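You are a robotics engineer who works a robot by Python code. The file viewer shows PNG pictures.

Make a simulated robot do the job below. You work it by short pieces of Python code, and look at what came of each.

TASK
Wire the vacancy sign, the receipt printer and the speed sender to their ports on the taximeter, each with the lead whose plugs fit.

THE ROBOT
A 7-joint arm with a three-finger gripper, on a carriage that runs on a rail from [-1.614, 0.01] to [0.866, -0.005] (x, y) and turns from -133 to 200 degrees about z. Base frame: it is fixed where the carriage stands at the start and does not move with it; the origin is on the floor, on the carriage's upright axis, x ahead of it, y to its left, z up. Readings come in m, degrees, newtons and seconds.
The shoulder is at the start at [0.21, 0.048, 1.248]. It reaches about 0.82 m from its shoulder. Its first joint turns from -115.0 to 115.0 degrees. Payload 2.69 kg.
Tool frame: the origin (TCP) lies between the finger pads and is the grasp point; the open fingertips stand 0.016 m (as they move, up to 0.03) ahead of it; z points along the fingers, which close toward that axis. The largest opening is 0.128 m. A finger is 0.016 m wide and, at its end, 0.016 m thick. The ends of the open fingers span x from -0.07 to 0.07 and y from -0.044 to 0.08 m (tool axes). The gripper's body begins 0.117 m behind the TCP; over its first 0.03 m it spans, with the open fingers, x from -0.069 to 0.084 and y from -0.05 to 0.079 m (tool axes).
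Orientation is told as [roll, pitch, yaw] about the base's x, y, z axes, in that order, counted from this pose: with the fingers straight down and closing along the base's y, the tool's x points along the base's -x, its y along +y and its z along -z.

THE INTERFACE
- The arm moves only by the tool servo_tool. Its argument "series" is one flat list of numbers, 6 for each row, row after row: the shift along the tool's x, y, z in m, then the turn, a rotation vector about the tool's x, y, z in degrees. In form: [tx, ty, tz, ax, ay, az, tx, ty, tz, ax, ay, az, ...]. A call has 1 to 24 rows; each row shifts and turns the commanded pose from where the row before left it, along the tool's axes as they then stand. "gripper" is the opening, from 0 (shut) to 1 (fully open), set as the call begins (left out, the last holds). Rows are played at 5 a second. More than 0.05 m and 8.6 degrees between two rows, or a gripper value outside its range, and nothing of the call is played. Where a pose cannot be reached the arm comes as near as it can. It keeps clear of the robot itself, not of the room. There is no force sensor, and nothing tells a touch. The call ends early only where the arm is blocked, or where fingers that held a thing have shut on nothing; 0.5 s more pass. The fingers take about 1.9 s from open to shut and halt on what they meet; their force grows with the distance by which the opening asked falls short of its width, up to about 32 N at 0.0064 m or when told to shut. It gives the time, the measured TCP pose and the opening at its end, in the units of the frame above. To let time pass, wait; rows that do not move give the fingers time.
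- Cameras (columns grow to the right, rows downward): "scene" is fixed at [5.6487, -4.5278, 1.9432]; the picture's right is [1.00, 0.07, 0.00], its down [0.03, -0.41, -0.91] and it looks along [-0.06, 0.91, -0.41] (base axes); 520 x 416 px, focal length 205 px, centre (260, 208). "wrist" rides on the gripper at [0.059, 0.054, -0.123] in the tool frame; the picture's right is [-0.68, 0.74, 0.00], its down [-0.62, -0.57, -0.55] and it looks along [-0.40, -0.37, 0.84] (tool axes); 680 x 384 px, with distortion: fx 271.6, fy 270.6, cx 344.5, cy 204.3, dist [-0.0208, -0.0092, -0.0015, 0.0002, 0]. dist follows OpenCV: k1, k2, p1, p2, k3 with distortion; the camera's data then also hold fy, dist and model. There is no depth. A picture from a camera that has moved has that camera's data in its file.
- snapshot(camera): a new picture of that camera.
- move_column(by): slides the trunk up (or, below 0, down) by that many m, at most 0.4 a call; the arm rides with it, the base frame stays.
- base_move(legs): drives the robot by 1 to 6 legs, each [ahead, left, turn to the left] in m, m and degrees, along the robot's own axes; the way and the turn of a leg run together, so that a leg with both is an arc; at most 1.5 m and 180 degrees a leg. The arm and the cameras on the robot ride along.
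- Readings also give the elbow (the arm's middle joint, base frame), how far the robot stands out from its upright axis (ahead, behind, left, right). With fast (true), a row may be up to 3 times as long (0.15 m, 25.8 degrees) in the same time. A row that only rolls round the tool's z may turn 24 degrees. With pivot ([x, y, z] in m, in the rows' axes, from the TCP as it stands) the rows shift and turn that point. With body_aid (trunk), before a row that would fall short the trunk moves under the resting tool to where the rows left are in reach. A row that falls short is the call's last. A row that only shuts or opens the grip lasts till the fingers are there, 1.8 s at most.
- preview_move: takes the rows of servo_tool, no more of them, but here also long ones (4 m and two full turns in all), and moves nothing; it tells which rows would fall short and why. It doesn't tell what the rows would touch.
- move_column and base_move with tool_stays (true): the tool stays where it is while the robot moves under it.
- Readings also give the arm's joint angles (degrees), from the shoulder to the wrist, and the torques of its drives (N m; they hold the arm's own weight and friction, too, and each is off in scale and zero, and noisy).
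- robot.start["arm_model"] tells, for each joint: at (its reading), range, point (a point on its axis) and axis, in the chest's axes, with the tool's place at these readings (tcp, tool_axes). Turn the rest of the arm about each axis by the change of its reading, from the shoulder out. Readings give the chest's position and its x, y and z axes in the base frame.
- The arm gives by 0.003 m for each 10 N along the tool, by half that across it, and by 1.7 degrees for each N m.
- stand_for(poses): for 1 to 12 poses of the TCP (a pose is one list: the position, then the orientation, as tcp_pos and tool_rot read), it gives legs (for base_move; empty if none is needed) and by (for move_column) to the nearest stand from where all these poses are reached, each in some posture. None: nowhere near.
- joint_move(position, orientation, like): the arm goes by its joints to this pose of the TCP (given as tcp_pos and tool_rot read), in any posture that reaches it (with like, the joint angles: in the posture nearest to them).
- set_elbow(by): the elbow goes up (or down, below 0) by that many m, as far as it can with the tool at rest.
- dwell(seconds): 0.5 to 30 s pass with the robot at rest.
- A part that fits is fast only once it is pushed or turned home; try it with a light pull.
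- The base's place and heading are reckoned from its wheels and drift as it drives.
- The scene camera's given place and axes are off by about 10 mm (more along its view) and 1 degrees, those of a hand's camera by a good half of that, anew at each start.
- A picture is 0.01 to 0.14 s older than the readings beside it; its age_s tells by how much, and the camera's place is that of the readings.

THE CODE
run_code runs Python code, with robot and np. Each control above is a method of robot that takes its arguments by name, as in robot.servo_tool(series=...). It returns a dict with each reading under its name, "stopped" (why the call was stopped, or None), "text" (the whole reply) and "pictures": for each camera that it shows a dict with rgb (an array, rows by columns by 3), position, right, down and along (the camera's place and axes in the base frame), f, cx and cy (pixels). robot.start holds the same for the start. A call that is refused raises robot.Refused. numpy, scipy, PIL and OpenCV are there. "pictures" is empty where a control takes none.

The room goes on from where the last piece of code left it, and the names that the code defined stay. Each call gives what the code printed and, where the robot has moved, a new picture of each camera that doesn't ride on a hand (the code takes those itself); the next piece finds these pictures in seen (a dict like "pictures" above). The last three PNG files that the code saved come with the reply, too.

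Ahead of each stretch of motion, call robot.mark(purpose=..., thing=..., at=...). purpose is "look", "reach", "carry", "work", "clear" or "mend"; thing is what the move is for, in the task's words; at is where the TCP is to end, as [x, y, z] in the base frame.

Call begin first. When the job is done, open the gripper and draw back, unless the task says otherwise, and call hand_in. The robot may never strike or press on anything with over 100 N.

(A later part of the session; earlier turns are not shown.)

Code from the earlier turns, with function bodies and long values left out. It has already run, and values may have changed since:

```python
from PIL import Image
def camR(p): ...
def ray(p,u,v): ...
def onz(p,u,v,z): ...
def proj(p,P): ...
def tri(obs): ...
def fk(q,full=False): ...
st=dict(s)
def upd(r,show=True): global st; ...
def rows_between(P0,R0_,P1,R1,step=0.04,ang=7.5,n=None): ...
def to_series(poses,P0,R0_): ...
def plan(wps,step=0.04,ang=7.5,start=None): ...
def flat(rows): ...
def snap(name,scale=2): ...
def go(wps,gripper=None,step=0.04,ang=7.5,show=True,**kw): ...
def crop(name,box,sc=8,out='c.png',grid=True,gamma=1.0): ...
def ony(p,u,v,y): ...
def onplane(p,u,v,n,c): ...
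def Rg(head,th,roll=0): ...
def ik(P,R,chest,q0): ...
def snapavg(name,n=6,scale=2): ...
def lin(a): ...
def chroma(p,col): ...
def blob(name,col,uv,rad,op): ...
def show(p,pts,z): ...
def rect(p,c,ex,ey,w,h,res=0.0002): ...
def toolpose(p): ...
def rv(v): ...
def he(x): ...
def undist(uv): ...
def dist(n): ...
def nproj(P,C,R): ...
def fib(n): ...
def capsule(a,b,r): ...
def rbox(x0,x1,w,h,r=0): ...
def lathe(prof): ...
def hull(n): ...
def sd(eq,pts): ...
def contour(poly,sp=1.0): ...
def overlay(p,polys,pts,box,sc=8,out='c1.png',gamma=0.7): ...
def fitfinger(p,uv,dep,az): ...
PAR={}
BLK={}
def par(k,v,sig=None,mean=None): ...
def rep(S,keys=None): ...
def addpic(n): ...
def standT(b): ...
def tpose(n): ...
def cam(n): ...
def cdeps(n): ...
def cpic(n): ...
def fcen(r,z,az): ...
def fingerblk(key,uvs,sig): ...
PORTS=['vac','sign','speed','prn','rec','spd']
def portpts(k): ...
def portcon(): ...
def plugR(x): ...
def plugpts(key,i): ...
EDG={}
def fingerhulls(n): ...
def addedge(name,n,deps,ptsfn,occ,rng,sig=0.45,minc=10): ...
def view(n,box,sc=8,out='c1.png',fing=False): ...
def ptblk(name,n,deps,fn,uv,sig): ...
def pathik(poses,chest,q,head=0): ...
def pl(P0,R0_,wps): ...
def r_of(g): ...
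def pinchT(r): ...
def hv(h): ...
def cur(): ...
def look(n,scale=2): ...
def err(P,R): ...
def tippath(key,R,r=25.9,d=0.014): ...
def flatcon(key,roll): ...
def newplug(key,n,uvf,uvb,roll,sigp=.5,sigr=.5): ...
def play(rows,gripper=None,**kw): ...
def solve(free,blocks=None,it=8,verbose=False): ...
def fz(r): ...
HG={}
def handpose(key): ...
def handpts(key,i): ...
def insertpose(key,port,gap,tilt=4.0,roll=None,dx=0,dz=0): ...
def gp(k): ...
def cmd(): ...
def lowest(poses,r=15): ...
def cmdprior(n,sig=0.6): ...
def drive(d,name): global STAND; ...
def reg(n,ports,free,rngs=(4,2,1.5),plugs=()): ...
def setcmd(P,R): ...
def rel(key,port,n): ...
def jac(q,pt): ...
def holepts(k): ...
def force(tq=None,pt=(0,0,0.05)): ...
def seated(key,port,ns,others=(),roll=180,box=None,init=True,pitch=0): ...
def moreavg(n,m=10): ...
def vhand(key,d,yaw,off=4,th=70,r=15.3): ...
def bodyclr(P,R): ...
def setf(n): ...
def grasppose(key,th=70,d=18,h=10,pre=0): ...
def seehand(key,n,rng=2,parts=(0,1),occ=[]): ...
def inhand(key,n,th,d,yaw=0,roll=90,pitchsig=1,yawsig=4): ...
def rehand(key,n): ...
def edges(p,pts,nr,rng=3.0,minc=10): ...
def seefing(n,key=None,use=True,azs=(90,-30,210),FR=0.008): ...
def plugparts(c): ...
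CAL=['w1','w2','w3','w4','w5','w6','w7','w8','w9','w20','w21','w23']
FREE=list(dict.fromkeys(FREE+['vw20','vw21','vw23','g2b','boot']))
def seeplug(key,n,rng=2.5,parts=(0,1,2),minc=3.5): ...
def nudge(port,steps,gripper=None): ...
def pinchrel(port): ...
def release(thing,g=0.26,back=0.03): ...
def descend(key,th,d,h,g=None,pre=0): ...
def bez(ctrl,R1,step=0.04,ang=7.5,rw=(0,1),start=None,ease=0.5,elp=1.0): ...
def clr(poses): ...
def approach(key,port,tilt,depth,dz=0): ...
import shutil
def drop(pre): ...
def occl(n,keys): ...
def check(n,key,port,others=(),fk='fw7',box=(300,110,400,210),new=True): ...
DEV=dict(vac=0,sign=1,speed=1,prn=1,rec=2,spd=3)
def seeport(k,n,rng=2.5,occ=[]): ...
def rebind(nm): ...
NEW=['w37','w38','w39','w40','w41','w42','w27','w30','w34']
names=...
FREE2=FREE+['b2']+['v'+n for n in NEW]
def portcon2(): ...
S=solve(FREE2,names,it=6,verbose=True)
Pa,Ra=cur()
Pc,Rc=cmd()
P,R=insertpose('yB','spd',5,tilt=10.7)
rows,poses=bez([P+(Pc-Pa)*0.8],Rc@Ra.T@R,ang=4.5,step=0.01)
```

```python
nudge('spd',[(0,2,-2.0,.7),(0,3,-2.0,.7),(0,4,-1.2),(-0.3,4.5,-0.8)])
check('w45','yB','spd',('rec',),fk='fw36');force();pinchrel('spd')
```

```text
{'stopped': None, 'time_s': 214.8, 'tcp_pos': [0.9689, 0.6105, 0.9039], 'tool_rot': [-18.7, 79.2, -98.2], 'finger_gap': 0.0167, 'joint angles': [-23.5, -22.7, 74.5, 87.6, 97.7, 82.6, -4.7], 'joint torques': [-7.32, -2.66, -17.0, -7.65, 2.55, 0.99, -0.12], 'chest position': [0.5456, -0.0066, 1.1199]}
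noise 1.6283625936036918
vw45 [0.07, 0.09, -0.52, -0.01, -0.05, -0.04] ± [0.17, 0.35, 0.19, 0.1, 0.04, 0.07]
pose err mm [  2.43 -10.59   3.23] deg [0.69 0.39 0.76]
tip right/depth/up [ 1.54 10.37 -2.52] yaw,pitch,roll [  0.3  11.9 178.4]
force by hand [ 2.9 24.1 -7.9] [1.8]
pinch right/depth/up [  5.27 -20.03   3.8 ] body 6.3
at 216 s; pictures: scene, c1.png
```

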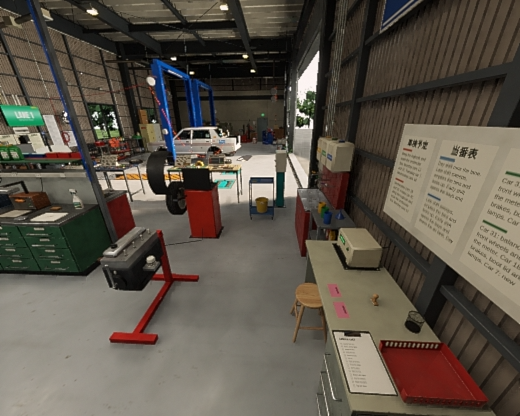

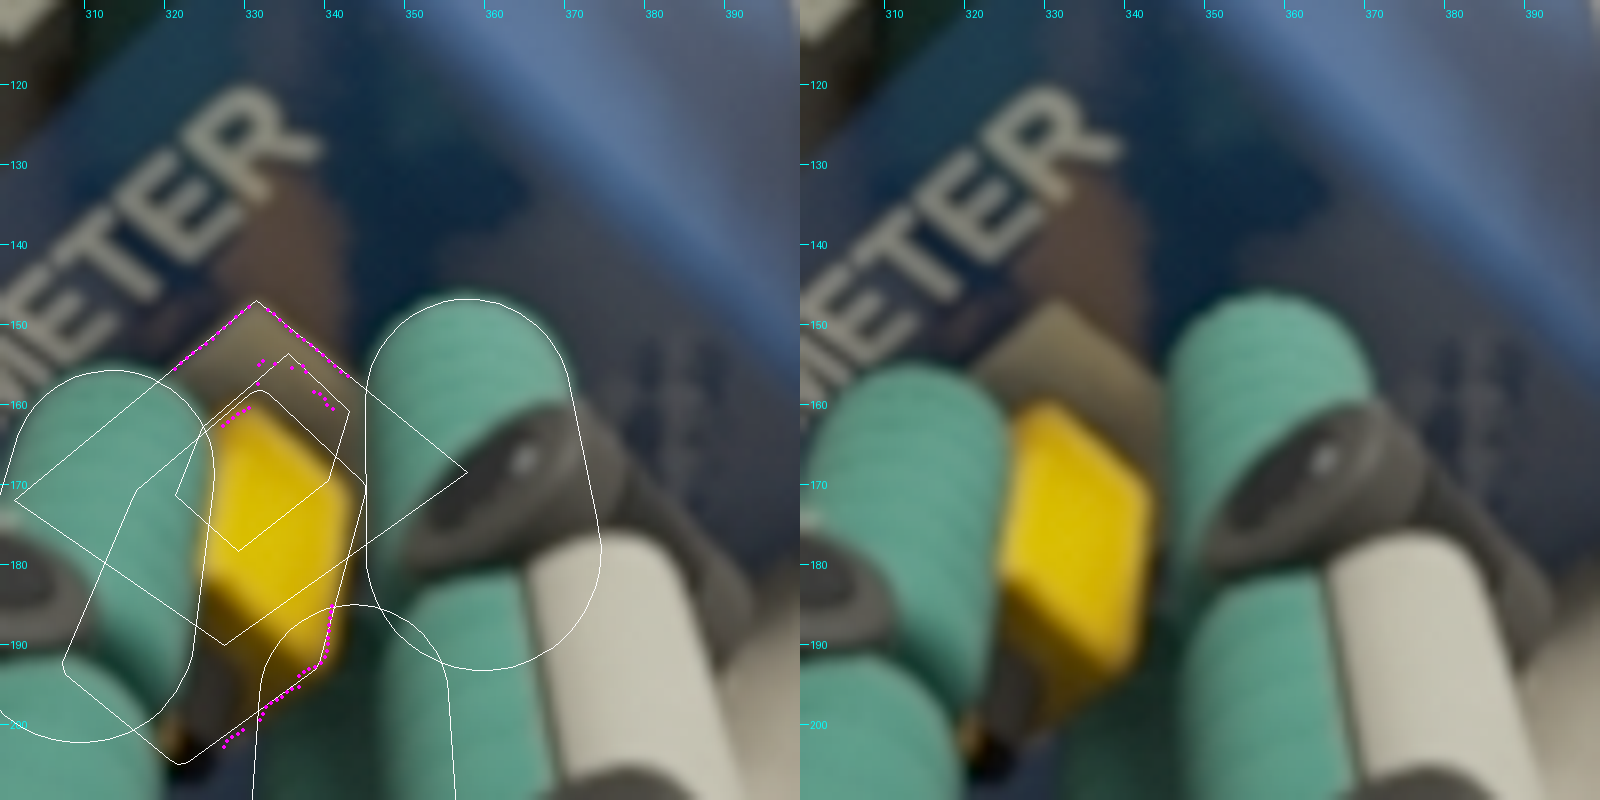

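```python
nudge('spd',[(1,-6,2.2),(1,-5.5,2.0)])
nudge('spd',[(0,0,0),(-1.2,-4.5,-1.0),(-1.2,-4.0,-1.5)],gripper=0.19)
look('w46',0);setf('w46');moreavg('w46',5)
seated('yT','spd',['w46'],(),pitch=4);pinchrel('spd');err(*cmd());force()
```

```text
{'stopped': None, 'time_s': 218.5, 'tcp_pos': [0.9689, 0.612, 0.9032], 'tool_rot': [-17.2, 79.0, -97.6], 'finger_gap': 0.0167, 'joint angles': [-23.4, -23.2, 73.5, 89.9, 99.2, 82.9, -6.4], 'joint torques': [0.75, 0.5, -15.73, -5.21, 0.2, 1.83, -0.09], 'chest position': [0.5478, -0.0029, 1.1206]}
{'stopped': None, 'time_s': 219.9, 'tcp_pos': [0.9655, 0.6012, 0.9014], 'tool_rot': [-17.0, 78.6, -97.3], 'finger_gap': 0.0244, 'joint angles': [-22.4, -23.9, 72.9, 92.5, 99.0, 83.9, -8.4], 'joint torques': [-0.08, 0.8, -15.97, -5.44, 0.45, 1.87, -0.16], 'chest position': [0.5471, -0.0025, 1.1205]}
noise 1.4659757128988624
yT shoulder gap 2.26 ± 0.39 right -0.20 up 0.01 yaw,pitch,roll [  2.7   2.6 178.1]
pinch right/depth/up [  0.07 -29.07   2.02] body 6.2
pose err mm [-0.62 -0.03  0.04] deg [ 0.09  0.18 -0.01]
force by hand [-0.2 -1.7  0.7] [7.5]
at 220 s; pictures: scene, c1.png
```

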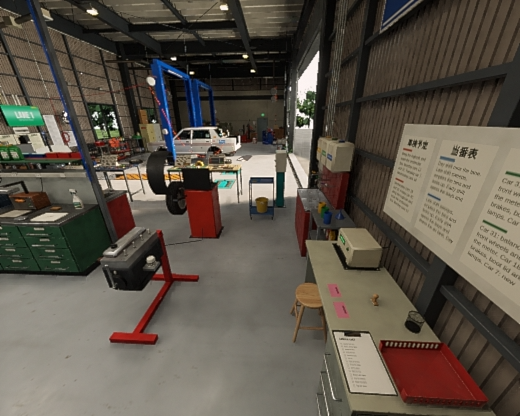

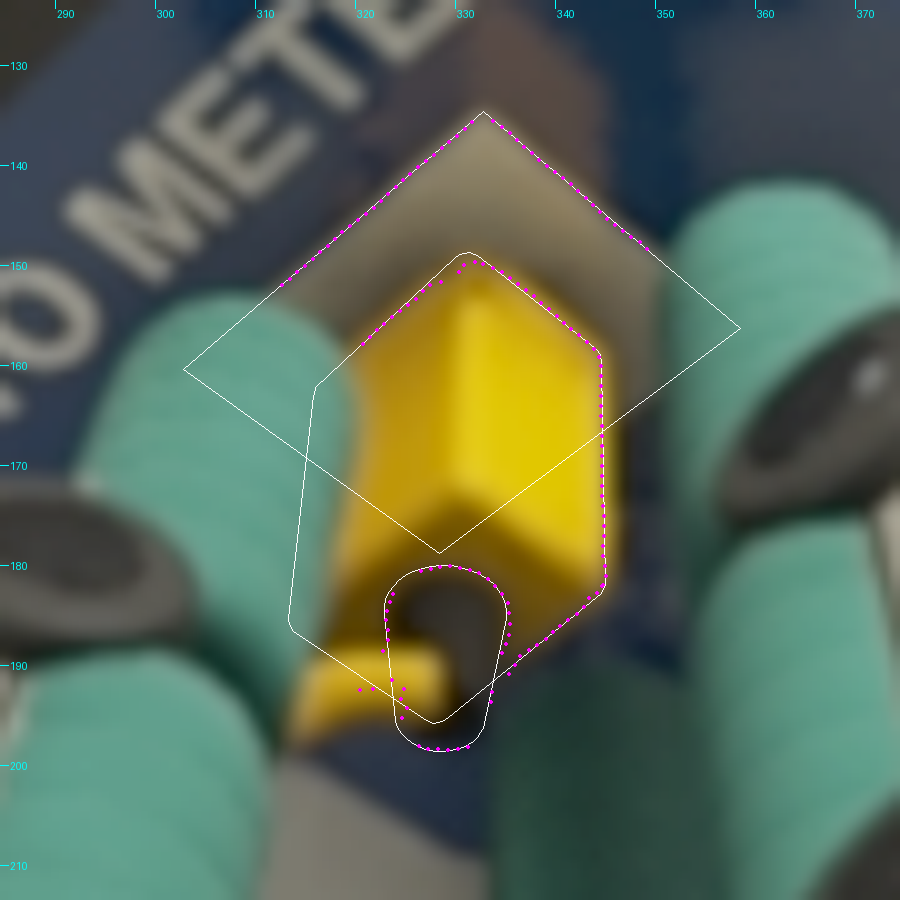

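```python
nudge('spd',[(1.0,1.7,-1.6)])
play([[0]*6],gripper=0.0)
nudge('spd',[(-0.8,5,-1.2),(-0.8,5,-0.8),(-0.8,4,-0.6)])
vhand('yC',25.7,11,off=2,th=79,r=16.4)
check('w47','yC','spd',('rec',),fk='fw36');force();pinchrel('spd')
```

```text
{'stopped': None, 'time_s': 220.7, 'tcp_pos': [0.9665, 0.6028, 0.8995], 'tool_rot': [-16.9, 78.6, -97.3], 'finger_gap': 0.0244, 'joint angles': [-22.6, -23.6, 73.2, 91.7, 98.9, 83.6, -7.9], 'joint torques': [-0.83, 0.59, -16.24, -4.6, 0.65, 1.85, -0.2], 'chest position': [0.5472, -0.0026, 1.1205]}
{'stopped': None, 'time_s': 225.9, 'tcp_pos': [0.9661, 0.6029, 0.8996], 'tool_rot': [-16.9, 78.7, -97.1], 'finger_gap': 0.0172, 'joint angles': [-22.6, -23.6, 73.3, 91.5, 98.7, 83.8, -8.0], 'joint torques': [-0.21, 1.31, -16.36, -4.95, 0.89, 1.75, -0.12], 'chest position': [0.547, -0.0026, 1.1205]}
{'stopped': None, 'time_s': 226.8, 'tcp_pos': [0.9681, 0.6052, 0.8996], 'tool_rot': [-18.2, 78.9, -98.1], 'finger_gap': 0.0168, 'joint angles': [-23.2, -23.1, 74.3, 89.5, 98.3, 83.3, -6.6], 'joint torques': [-7.49, -2.59, -17.37, -8.7, 2.54, 1.79, -0.15], 'chest position': [0.5463, -0.0064, 1.1198]}
noise 4.820238519068697
vw47 [-0.51, 0.18, -0.21, 0.01, 0.02, -0.08] ± [0.18, 0.36, 0.18, 0.1, 0.04, 0.07]
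pose err mm [  2.55 -11.98   2.4 ] deg [0.53 0.4  0.28]
tip right/depth/up [ 2.28 12.15  0.46] yaw,pitch,roll [  -0.7    0.  -178.6]
force by hand [ 2.5 23.6 -5.5] [2.5]
pinch right/depth/up [  3.77 -25.63   0.42] body 3.4
at 228 s; pictures: scene, c1.png
```

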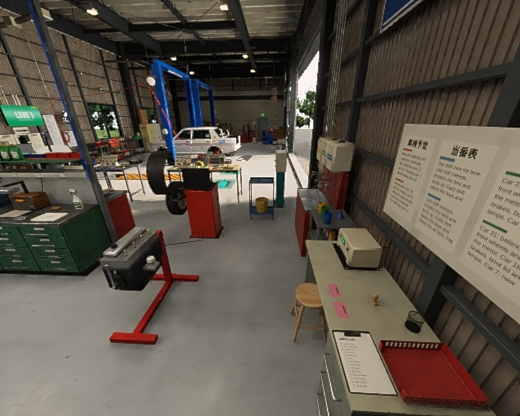

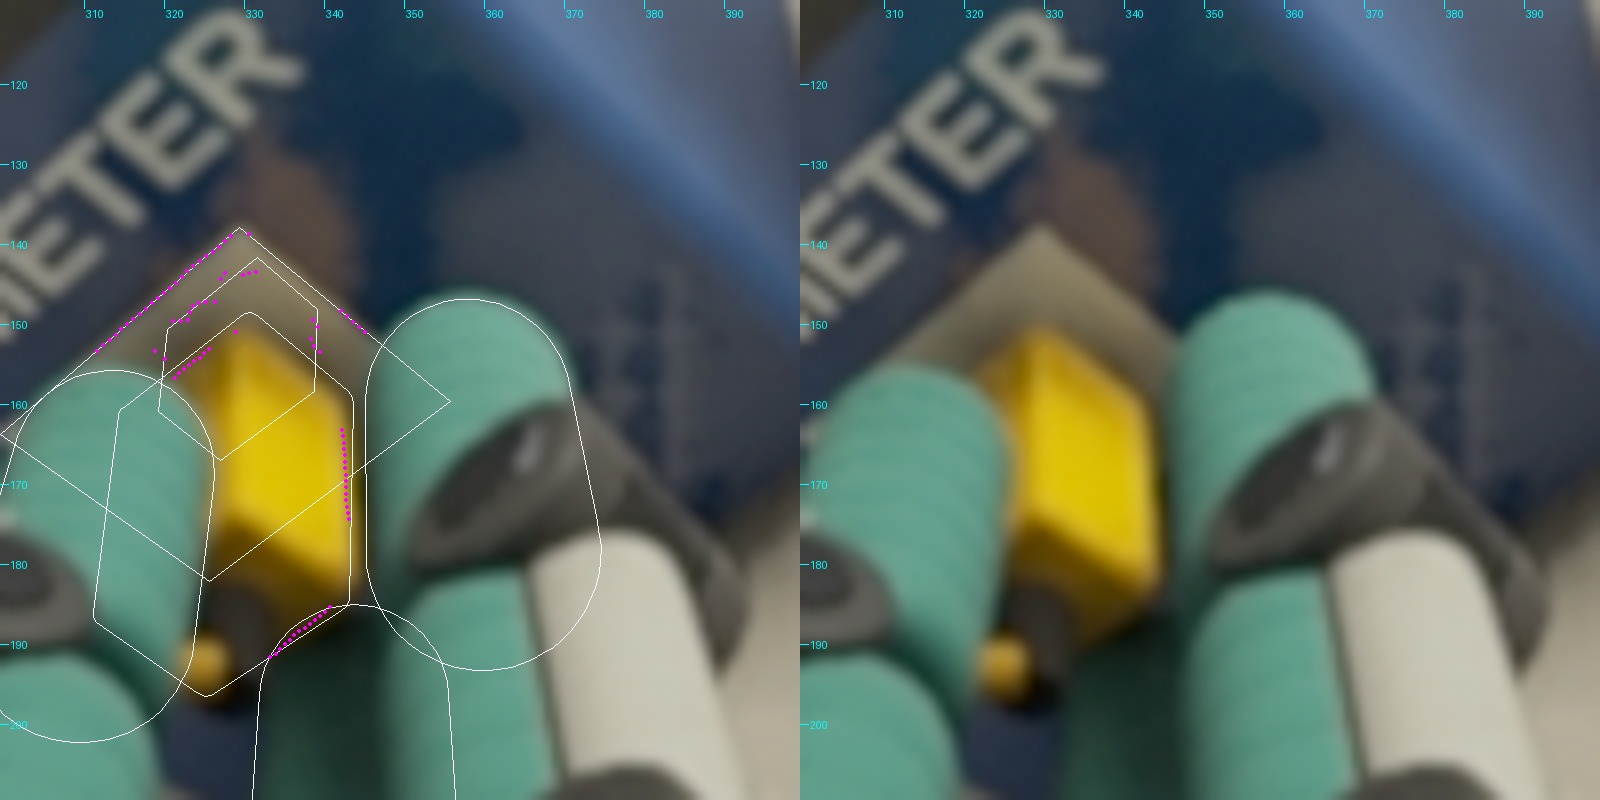

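```python
drop('yT|');seated('yT','spd',['w47'],(),pitch=1)
nudge('spd',[(0.8,-6,1.1),(0.8,-6,1.1),(0.3,-2.7,0.2)])
check('w48','yC','spd',('rec',),fk='fw36');force();pinchrel('spd')
drop('yT|');seated('yT','spd',['w48'],(),pitch=1)
```

```text
yT shoulder gap -0.13 ± 0.53 right -0.03 up -0.02 yaw,pitch,roll [  3.2  -2.2 182. ]
{'stopped': None, 'time_s': 230.8, 'tcp_pos': [0.966, 0.6047, 0.9003], 'tool_rot': [-17.1, 78.9, -97.8], 'finger_gap': 0.0168, 'joint angles': [-22.8, -23.5, 73.4, 91.7, 99.2, 83.9, -8.2], 'joint torques': [-0.4, 0.6, -14.66, -4.42, 0.26, 1.17, -0.14], 'chest position': [0.5469, -0.0034, 1.1193]}
noise 2.7082467874109524
vw48 [-0.07, -0.37, -0.35, 0.01, -0.05, 0.05] ± [0.14, 0.35, 0.18, 0.1, 0.04, 0.07]
pose err mm [-0.37  2.4   0.5 ] deg [ 0.44  0.2  -0.24]
tip right/depth/up [ 1.73 11.93  0.81] yaw,pitch,roll [-1.200e+00  1.000e-01 -1.788e+02]
force by hand [-0.5 -1.4 -1.9] [4.7]
pinch right/depth/up [  2.88 -25.86   0.83] body 4.1
yT shoulder gap 0.64 ± 0.43 right -0.14 up 0.04 yaw,pitch,roll [  3.5   1.6 178.8]
at 232 s; pictures: scene, c1.png
```

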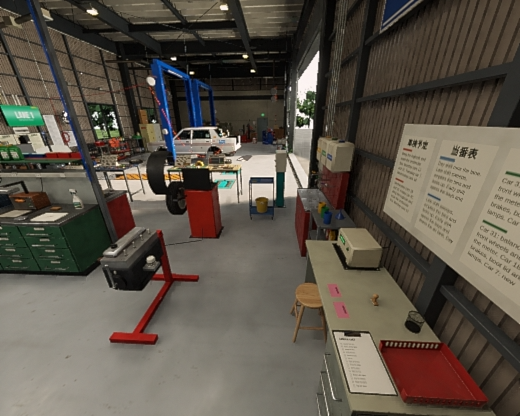

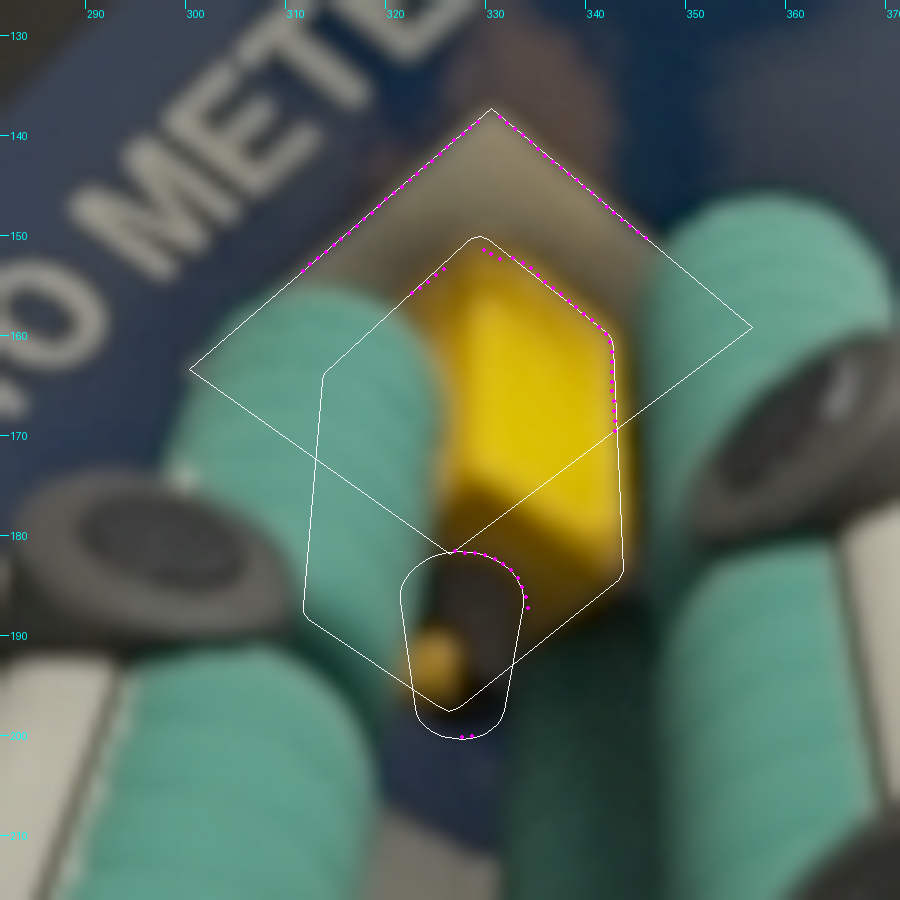

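```python
release('yellow plug in the speed sender',g=0.24)
look('w49');moreavg('w49',6);setf('w49')
drop('yT|');seeport('rec','w49',3,occl('w49',['gS']));seated('yT','spd',['w49'],(),pitch=1);err(*cmd())
shutil.copy('c1.png','c2.png')
for n in (['w37'],['w39'],['w42'],['w49'],['w37','w39','w42','w43','w46','w49']): drop('gS|');seated('gS','rec',n,(),pitch=1)
```

```text
{'stopped': None, 'time_s': 233.4, 'tcp_pos': [0.9718, 0.5742, 0.908], 'tool_rot': [-16.6, 78.3, -96.9], 'finger_gap': 0.031, 'joint angles': [-19.4, -24.3, 70.5, 97.0, 96.0, 85.8, -10.6], 'joint torques': [-1.11, 0.75, -15.97, -4.96, 0.4, 1.79, -0.09], 'chest position': [0.5469, -0.0035, 1.1193]}
noise 3.351225194777274
yT shoulder gap 0.66 ± 0.41 right -0.17 up -0.26 yaw,pitch,roll [  2.6   0.7 177.9]
pose err mm [0.18 0.76 1.29] deg [-0.14  0.11  0.15]
gS shoulder gap 0.88 ± 0.42 right 0.09 up -0.09 yaw,pitch,roll [ -0.3   0.3 177.8]
gS shoulder gap 0.84 ± 0.44 right 0.03 up -0.16 yaw,pitch,roll [  2.8   1.5 176.2]
gS shoulder gap 0.71 ± 0.38 right -0.03 up 0.01 yaw,pitch,roll [  2.5   0.3 178.5]
gS shoulder gap 0.58 ± 0.39 right 0.09 up -0.32 yaw,pitch,roll [  1.2   1.5 179. ]
gS shoulder gap 0.63 ± 0.13 right 0.10 up -0.14 yaw,pitch,roll [ -0.8   0.3 177.4]
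at 233 s; pictures: scene, w49.png, c2.png, c1.png
```

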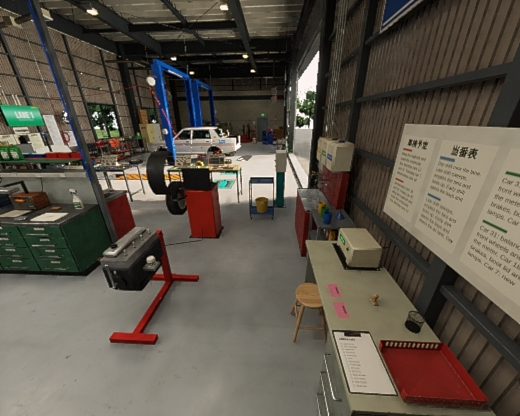

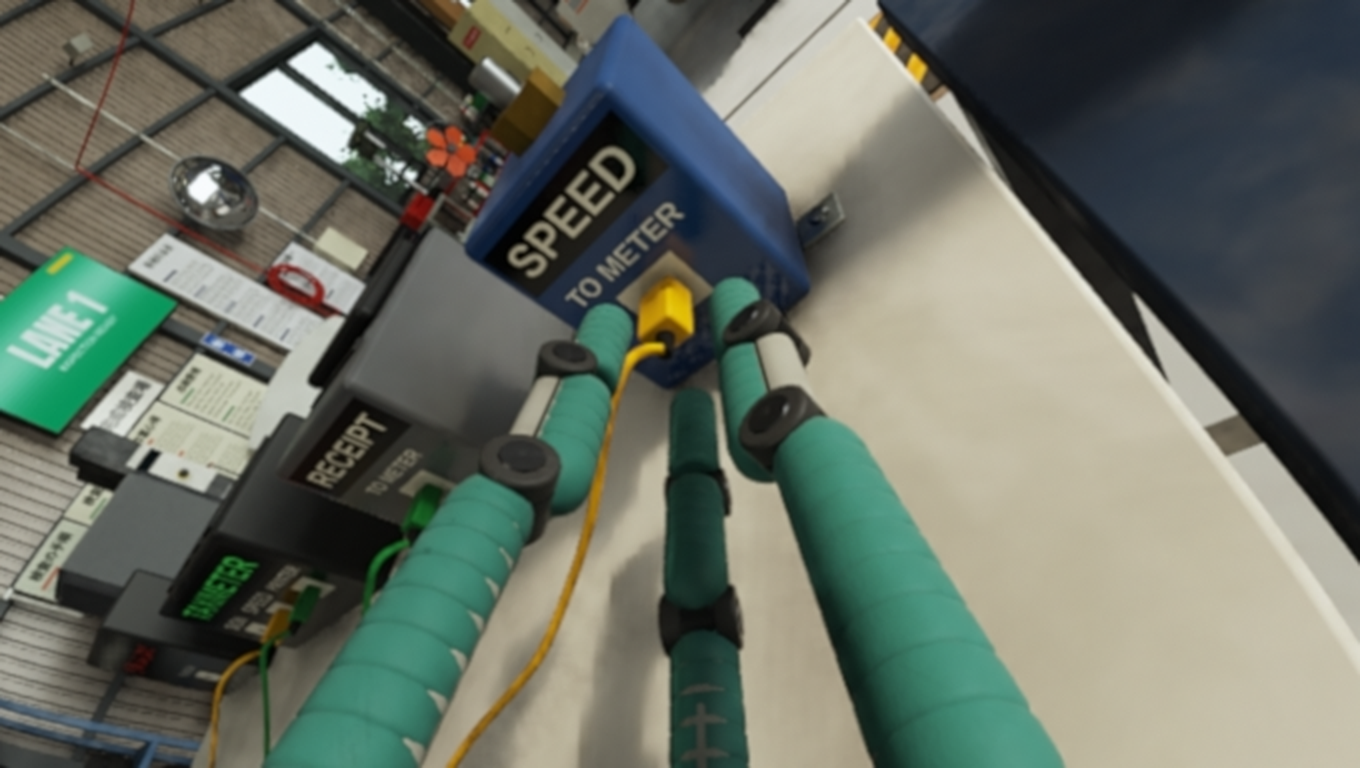

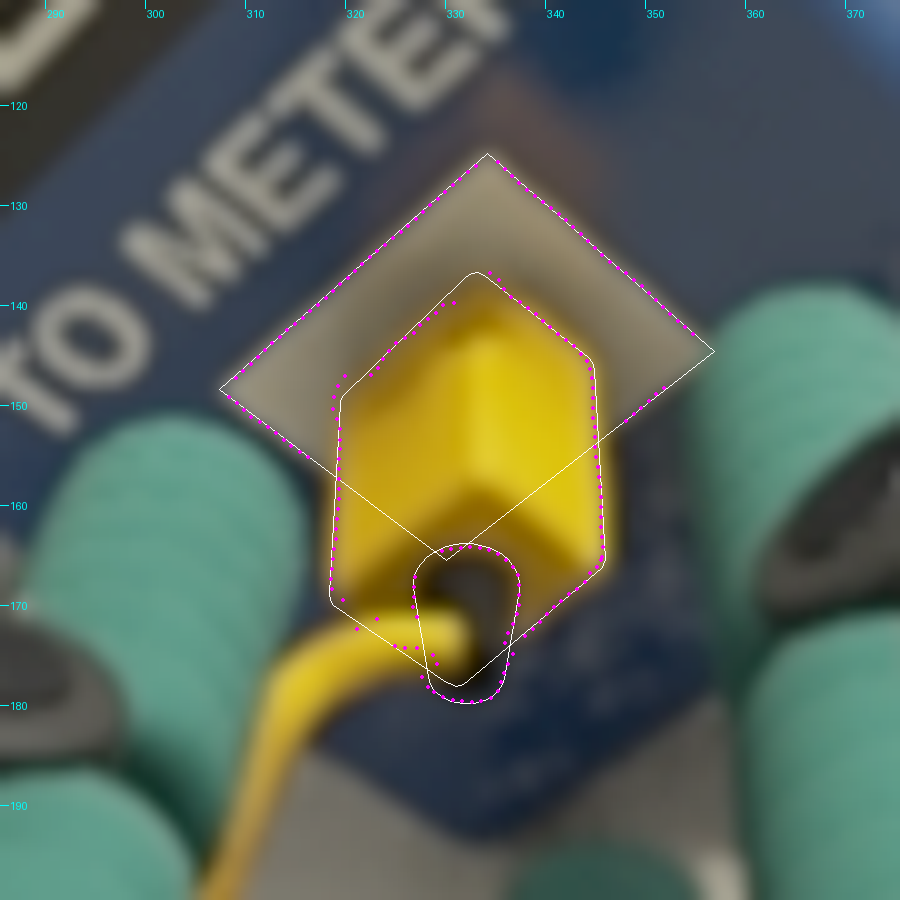

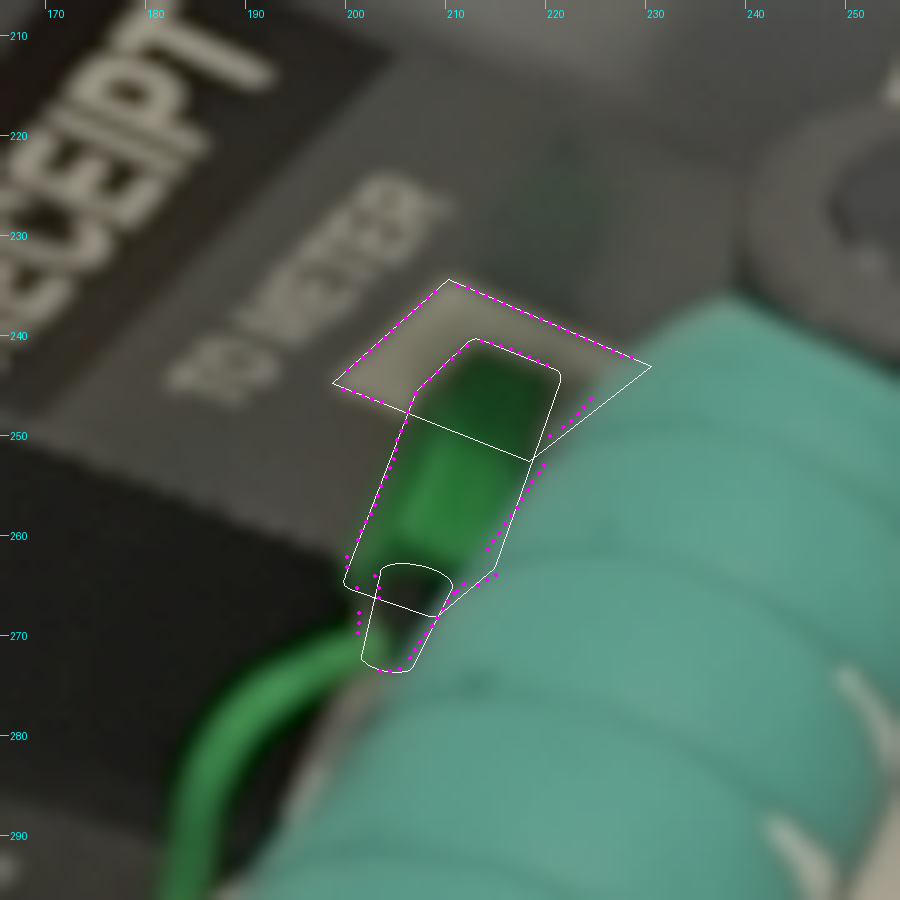

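```python
def thumbpose(port,key,R,back,side=0):
    f,l=hv(90+PAR['p'+port][3]);x=PAR[key];L=PAR['d'+key[0]][0];r=st['finger_gap']*500+8.1
    rear=x[:3]-plugR(x)[:,0]*L
    return (rear-l*(11.7+side)-f*(7.5+back))/1000-R@fcen(r,fz(r),90)
def thumbrel(port):
    P,R=cur();r=st['finger_gap']*500+8.1;f,l=hv(90+PAR['p'+port][3]);d=(P+R@fcen(r,fz(r),90))*1000-PAR['p'+port][:3];print('thumb right/depth/up',np.round([-d@l,d@f,d[2]],2))
f,l=hv(90+PAR['pspd'][3]);Pc,Rc=cmd();R=rv(l*2)@Rc;b=(Pc-cur()[0])*0.5
poses=[(thumbpose('spd','yT',R,k,s_)+b,R) for k,s_ in ((14,8),(5,0.3),(0,0),(-5.5,-1.9),(-11,-3.8))]
print(np.round((poses[0][0]-Pc)*1000,1),clr(poses))
robot.mark(purpose='work',thing='yellow plug in the speed sender: press home',at=[float(a) for a in poses[2][0]])
TQ0=np.array(st['joint torques'])+[0.3,0,-0.4,0,0.2,0,0]
play(to_series(poses,Pc,Rc))
look('w50',0);setf('w50');drop('yT|');seeport('rec','w50',3,occl('w50',['gS']));seated('yT','spd',['w50'],(),pitch=0);err(*cmd());force();thumbrel('spd')
```

```text
[-19.    1.4  -5.5] [12, 12, 12, 12, 12]
{'stopped': None, 'time_s': 234.9, 'tcp_pos': [0.9454, 0.5953, 0.903], 'tool_rot': [-15.7, 76.9, -96.8], 'finger_gap': 0.032, 'joint angles': [-23.0, -25.2, 69.7, 99.7, 102.2, 84.0, -11.9], 'joint torques': [-6.39, -3.38, -15.82, -5.36, -0.32, 1.7, -0.21], 'chest position': [0.5473, -0.0049, 1.1195]}
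noise 0.6337514399138634
yT shoulder gap 1.10 ± 0.42 right -0.41 up 0.05 yaw,pitch,roll [ -2.5   0.9 180.2]
pose err mm [ 4.84 -4.75  0.96] deg [ 0.32  0.05 -0.6 ]
force by hand [-4.5  8.1 -1.6] [2.7]
thumb right/depth/up [ 14.52 -29.6    0.49]
at 235 s; pictures: scene, c1.png
```

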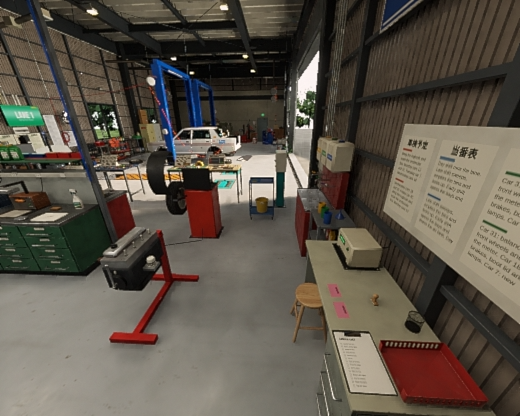

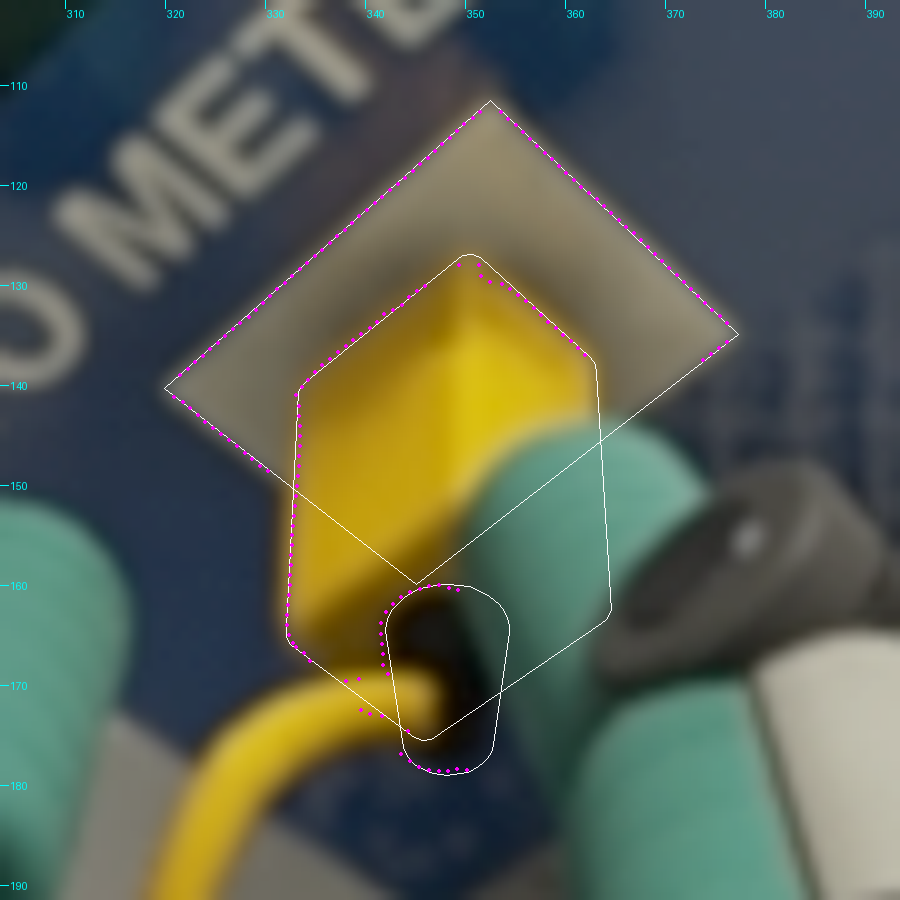

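```python
def gripat(port,key,R,d=25.5,off=2.0,up=0.3,back=0):
    f,l=hv(90+PAR['p'+port][3]);x=PAR[key];D=PAR['d'+key[0]];r=((D[1] if key[0]=='r' else D[2])/2+7.8)/0.866-0.5
    C=x[:3]-plugR(x)[:,0]*d-l*off-f*back;C[2]=PAR['p'+port][2]+up
    return C/1000-R@pinchT(r)
Pc,Rc=cmd();R=rv([0,0,6])@rv(l*-1.3)@Rc
P=gripat('spd','yT',R)+b
poses=[(Pc+[.004,-.010,0],Rc),(P+[-0.004,-0.008,0],rv([0,0,3])@Rc),(P+[0,-0.003,0],R),(P,R)];print(clr(poses))
robot.mark(purpose='mend',thing='yellow plug in the speed sender: square it and press flush',at=[float(a) for a in P])
play(to_series(poses,Pc,Rc))
look('w51',0);setf('w51');moreavg('w51',5);drop('yT|');seeport('rec','w51',3,occl('w51',['gS']));seated('yT','spd',['w51'],(),pitch=0);err(*cmd());force();pinchrel('spd')
```

```text
[12, 10, 7, 7]
{'stopped': None, 'time_s': 236.1, 'tcp_pos': [0.9652, 0.605, 0.9011], 'tool_rot': [-16.8, 77.6, -91.1], 'finger_gap': 0.0306, 'joint angles': [-23.1, -21.1, 74.9, 83.3, 89.0, 81.5, 0.9], 'joint torques': [-0.82, 0.88, -16.98, -5.21, 0.86, 1.81, -0.13], 'chest position': [0.547, -0.0035, 1.1208]}
noise 1.0891596536891828
yT shoulder gap 0.54 ± 0.31 right -0.23 up -0.24 yaw,pitch,roll [  0.9  -1.6 176.9]
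pose err mm [-0.4  -0.38  0.8 ] deg [-0.17  0.17 -0.03]
force by hand [ 0.6  1.1 -0. ] [0.7]
pinch right/depth/up [ -3.65 -27.3    0.44] body 7.1
at 236 s; pictures: scene, c1.png
```

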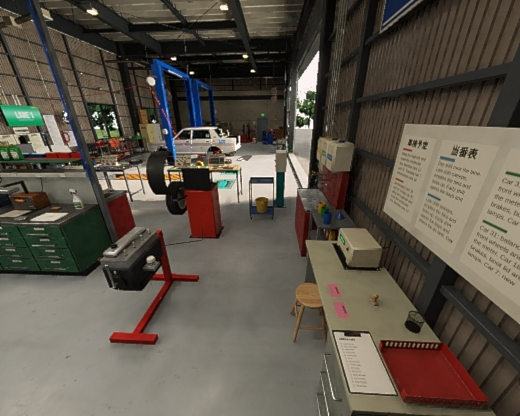

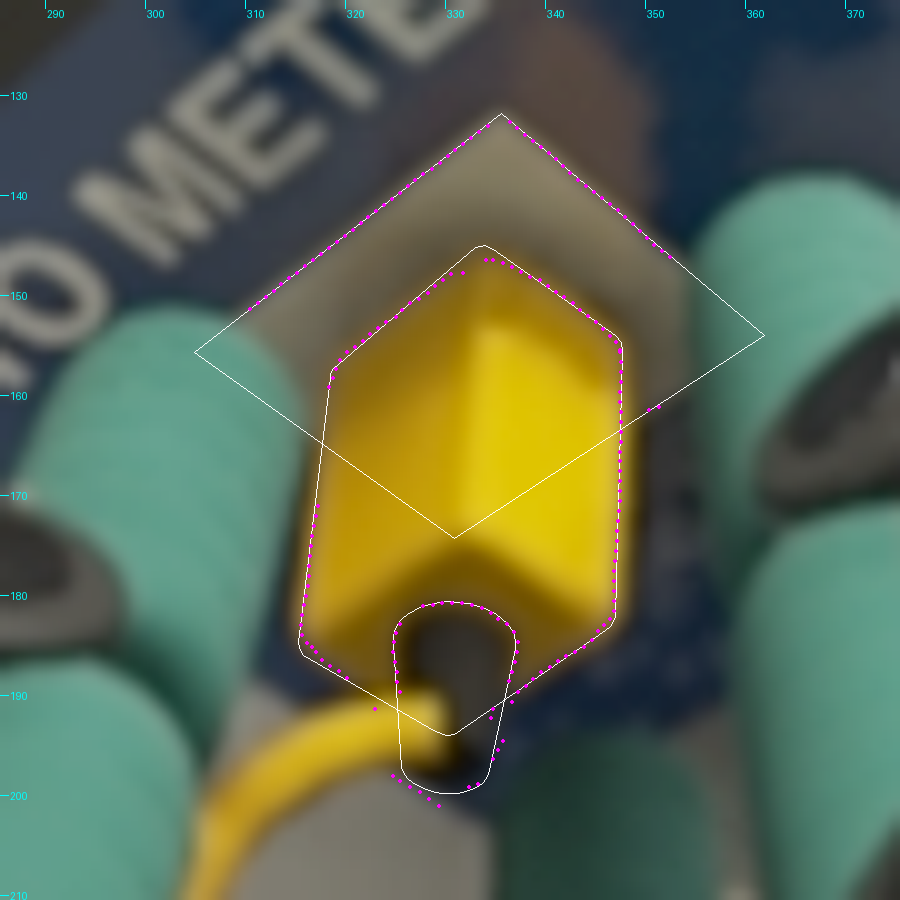

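```python
nudge('spd',[(1.3,1.2,-0.3)])
play([[0]*6],gripper=0.0)
vhand('yC',25.5,12,off=1.3,th=74,r=16.4)
check('w52','yC','spd',('rec',),fk='fw36');force();pinchrel('spd')
nudge('spd',[(-1.5,6.5,-1.0),(-1.5,6.5,-1.0)])
check('w53','yC','spd',('rec',),fk='fw36');force();pinchrel('spd')
def pair(a,b,box=(305,125,375,200)):
    im=Image.new('RGB',(1680,900));im.paste(crop(a,box,12,None,gamma=.8),(0,0));im.paste(crop(b,box,12,None,gamma=.8),(840,0));im.save('c2.png')
pair('w52','w53')
```

```text
{'stopped': None, 'time_s': 236.6, 'tcp_pos': [0.9649, 0.6055, 0.8994], 'tool_rot': [-16.8, 77.6, -91.0], 'finger_gap': 0.0306, 'joint angles': [-23.3, -20.9, 75.2, 82.6, 88.9, 81.3, 1.3], 'joint torques': [-0.79, 1.08, -16.55, -5.63, 0.79, 1.86, -0.18], 'chest position': [0.5469, -0.0035, 1.1208]}
{'stopped': None, 'time_s': 241.8, 'tcp_pos': [0.9662, 0.6068, 0.9002], 'tool_rot': [-16.7, 77.8, -90.9], 'finger_gap': 0.0171, 'joint angles': [-23.2, -20.9, 75.2, 82.5, 88.7, 81.4, 1.3], 'joint torques': [0.27, 1.82, -17.2, -5.99, 1.42, 1.82, -0.09], 'chest position': [0.5466, -0.0037, 1.1208]}
noise 1.484229988801775
vw52 [0.26, -0.05, -0.37, 0.01, -0.07, 0.03] ± [0.18, 0.35, 0.19, 0.1, 0.04, 0.06]
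pose err mm [-1.01  0.31  0.97] deg [-0.05  0.19  0.14]
tip right/depth/up [-0.85 12.08  0.15] yaw,pitch,roll [   0.3    0.3 -179.9]
force by hand [ 2.5  1.9 -0.1] [0.4]
pinch right/depth/up [  0.49 -25.47   0.35] body 6.7
{'stopped': None, 'time_s': 244.0, 'tcp_pos': [0.9666, 0.6069, 0.9], 'tool_rot': [-17.3, 77.9, -90.9], 'finger_gap': 0.0171, 'joint angles': [-23.7, -20.4, 76.0, 80.8, 87.9, 81.2, 2.6], 'joint torques': [-7.23, -2.0, -18.83, -9.56, 3.63, 1.9, -0.03], 'chest position': [0.5455, -0.0052, 1.1201]}
noise 1.7992066525926549
vw53 [-0.26, 0.1, 0.03, 0.01, -0.03, -0.02] ± [0.19, 0.35, 0.19, 0.1, 0.04, 0.06]
pose err mm [  2.19 -12.37   2.62] deg [0.08 0.36 0.62]
tip right/depth/up [-1.07 12.3  -0.02] yaw,pitch,roll [   0.7    0.2 -179.7]
force by hand [ 3.8 25.4 -4.5] [2.]
pinch right/depth/up [  0.58 -25.24   0.1 ] body 6.0
at 245 s; pictures: scene, c1.png, c2.png
```

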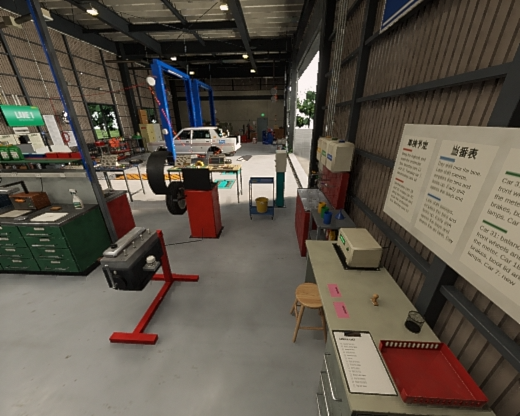

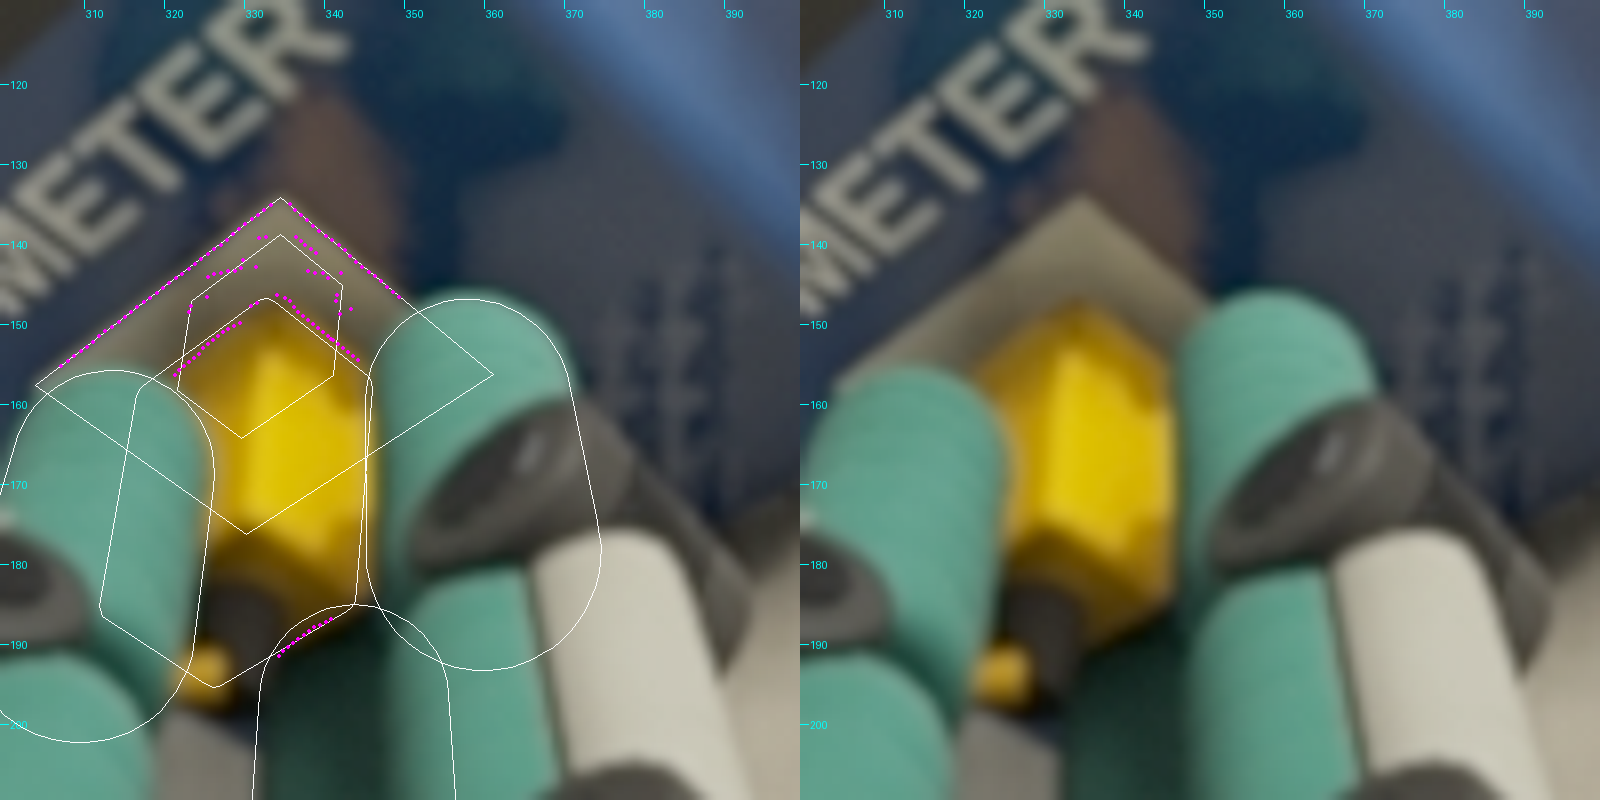

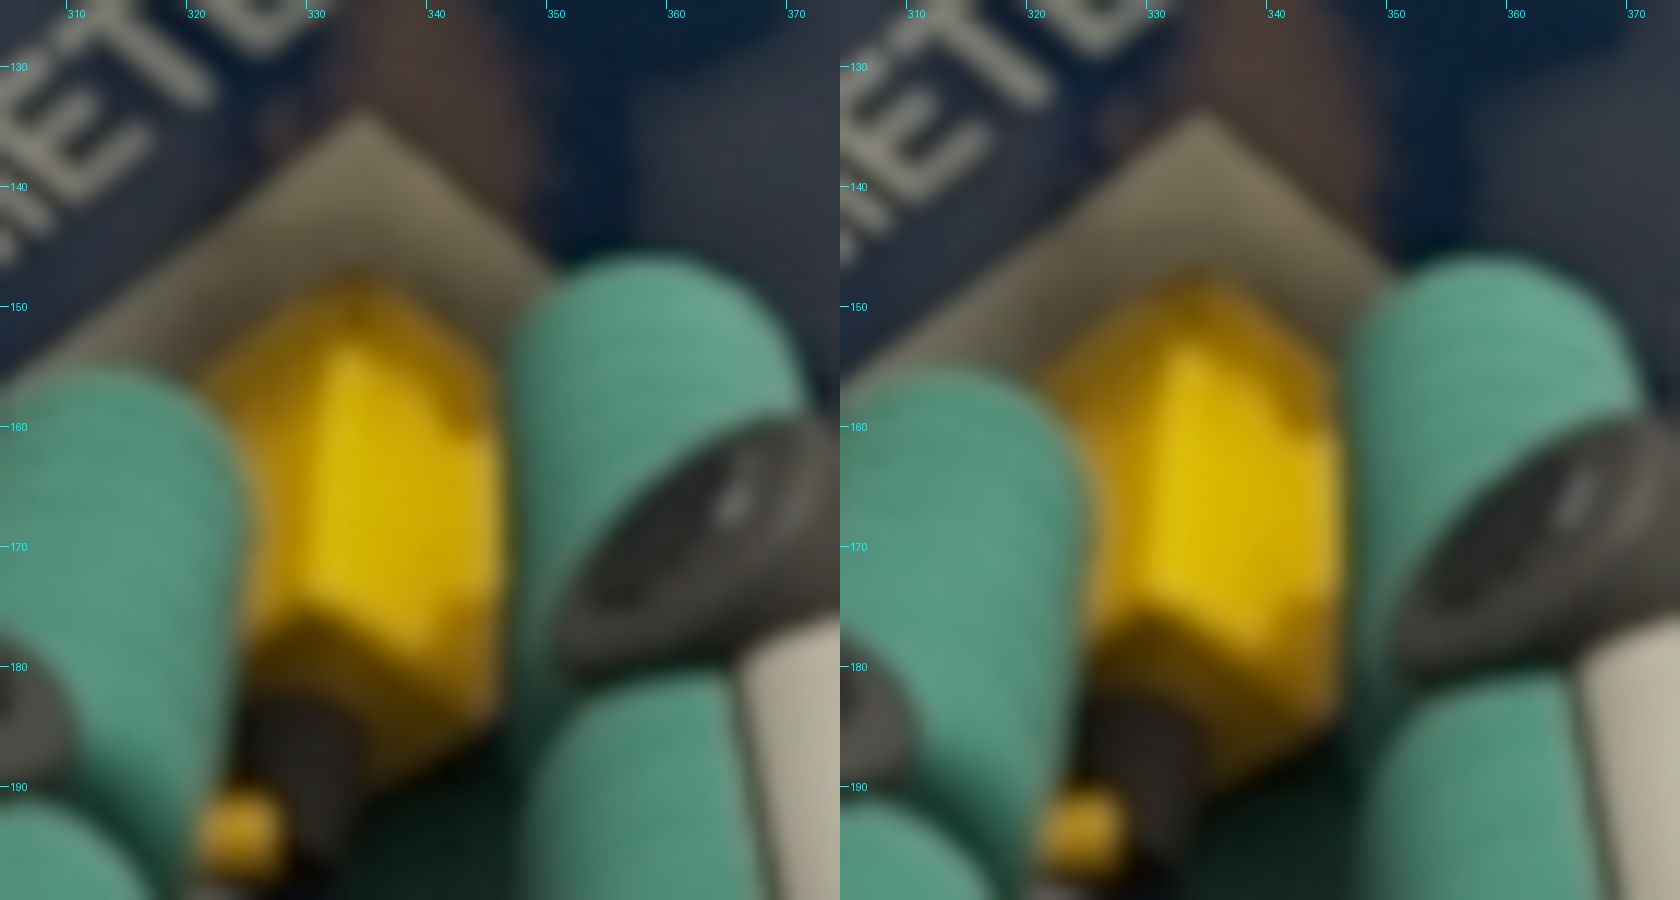

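```python
robot.mark(purpose='work',thing='yellow plug in the speed sender: light pull',at=[float(a) for a in cur()[0]])
nudge('spd',[(1.2,-6.5,1.1),(1.2,-6.5,1.1),(0.6,-3.0,0.2)])
check('w54','yC','spd',('rec',),fk='fw36');force();pinchrel('spd');pair('w53','w54')
```

```text
{'stopped': None, 'time_s': 246.1, 'tcp_pos': [0.9661, 0.6067, 0.9005], 'tool_rot': [-16.8, 77.8, -91.1], 'finger_gap': 0.0171, 'joint angles': [-23.2, -20.9, 75.0, 83.0, 88.9, 81.6, 1.0], 'joint torques': [1.91, 2.67, -16.27, -5.07, 0.86, 1.62, -0.1], 'chest position': [0.5471, -0.0027, 1.1187]}
noise 2.606780814737349
vw54 [-0.41, -0.25, -0.08, 0.01, -0.05, 0.02] ± [0.18, 0.35, 0.19, 0.1, 0.04, 0.06]
pose err mm [-1.12  3.39  0.76] deg [0.01 0.22 0.14]
tip right/depth/up [-0.99 12.17  0.41] yaw,pitch,roll [   0.3    0.3 -179.8]
force by hand [ 2.2 -3.3  0.2] [0.4]
pinch right/depth/up [  0.35 -25.38   0.58] body 6.8
at 247 s; pictures: scene, c1.png, c2.png
```

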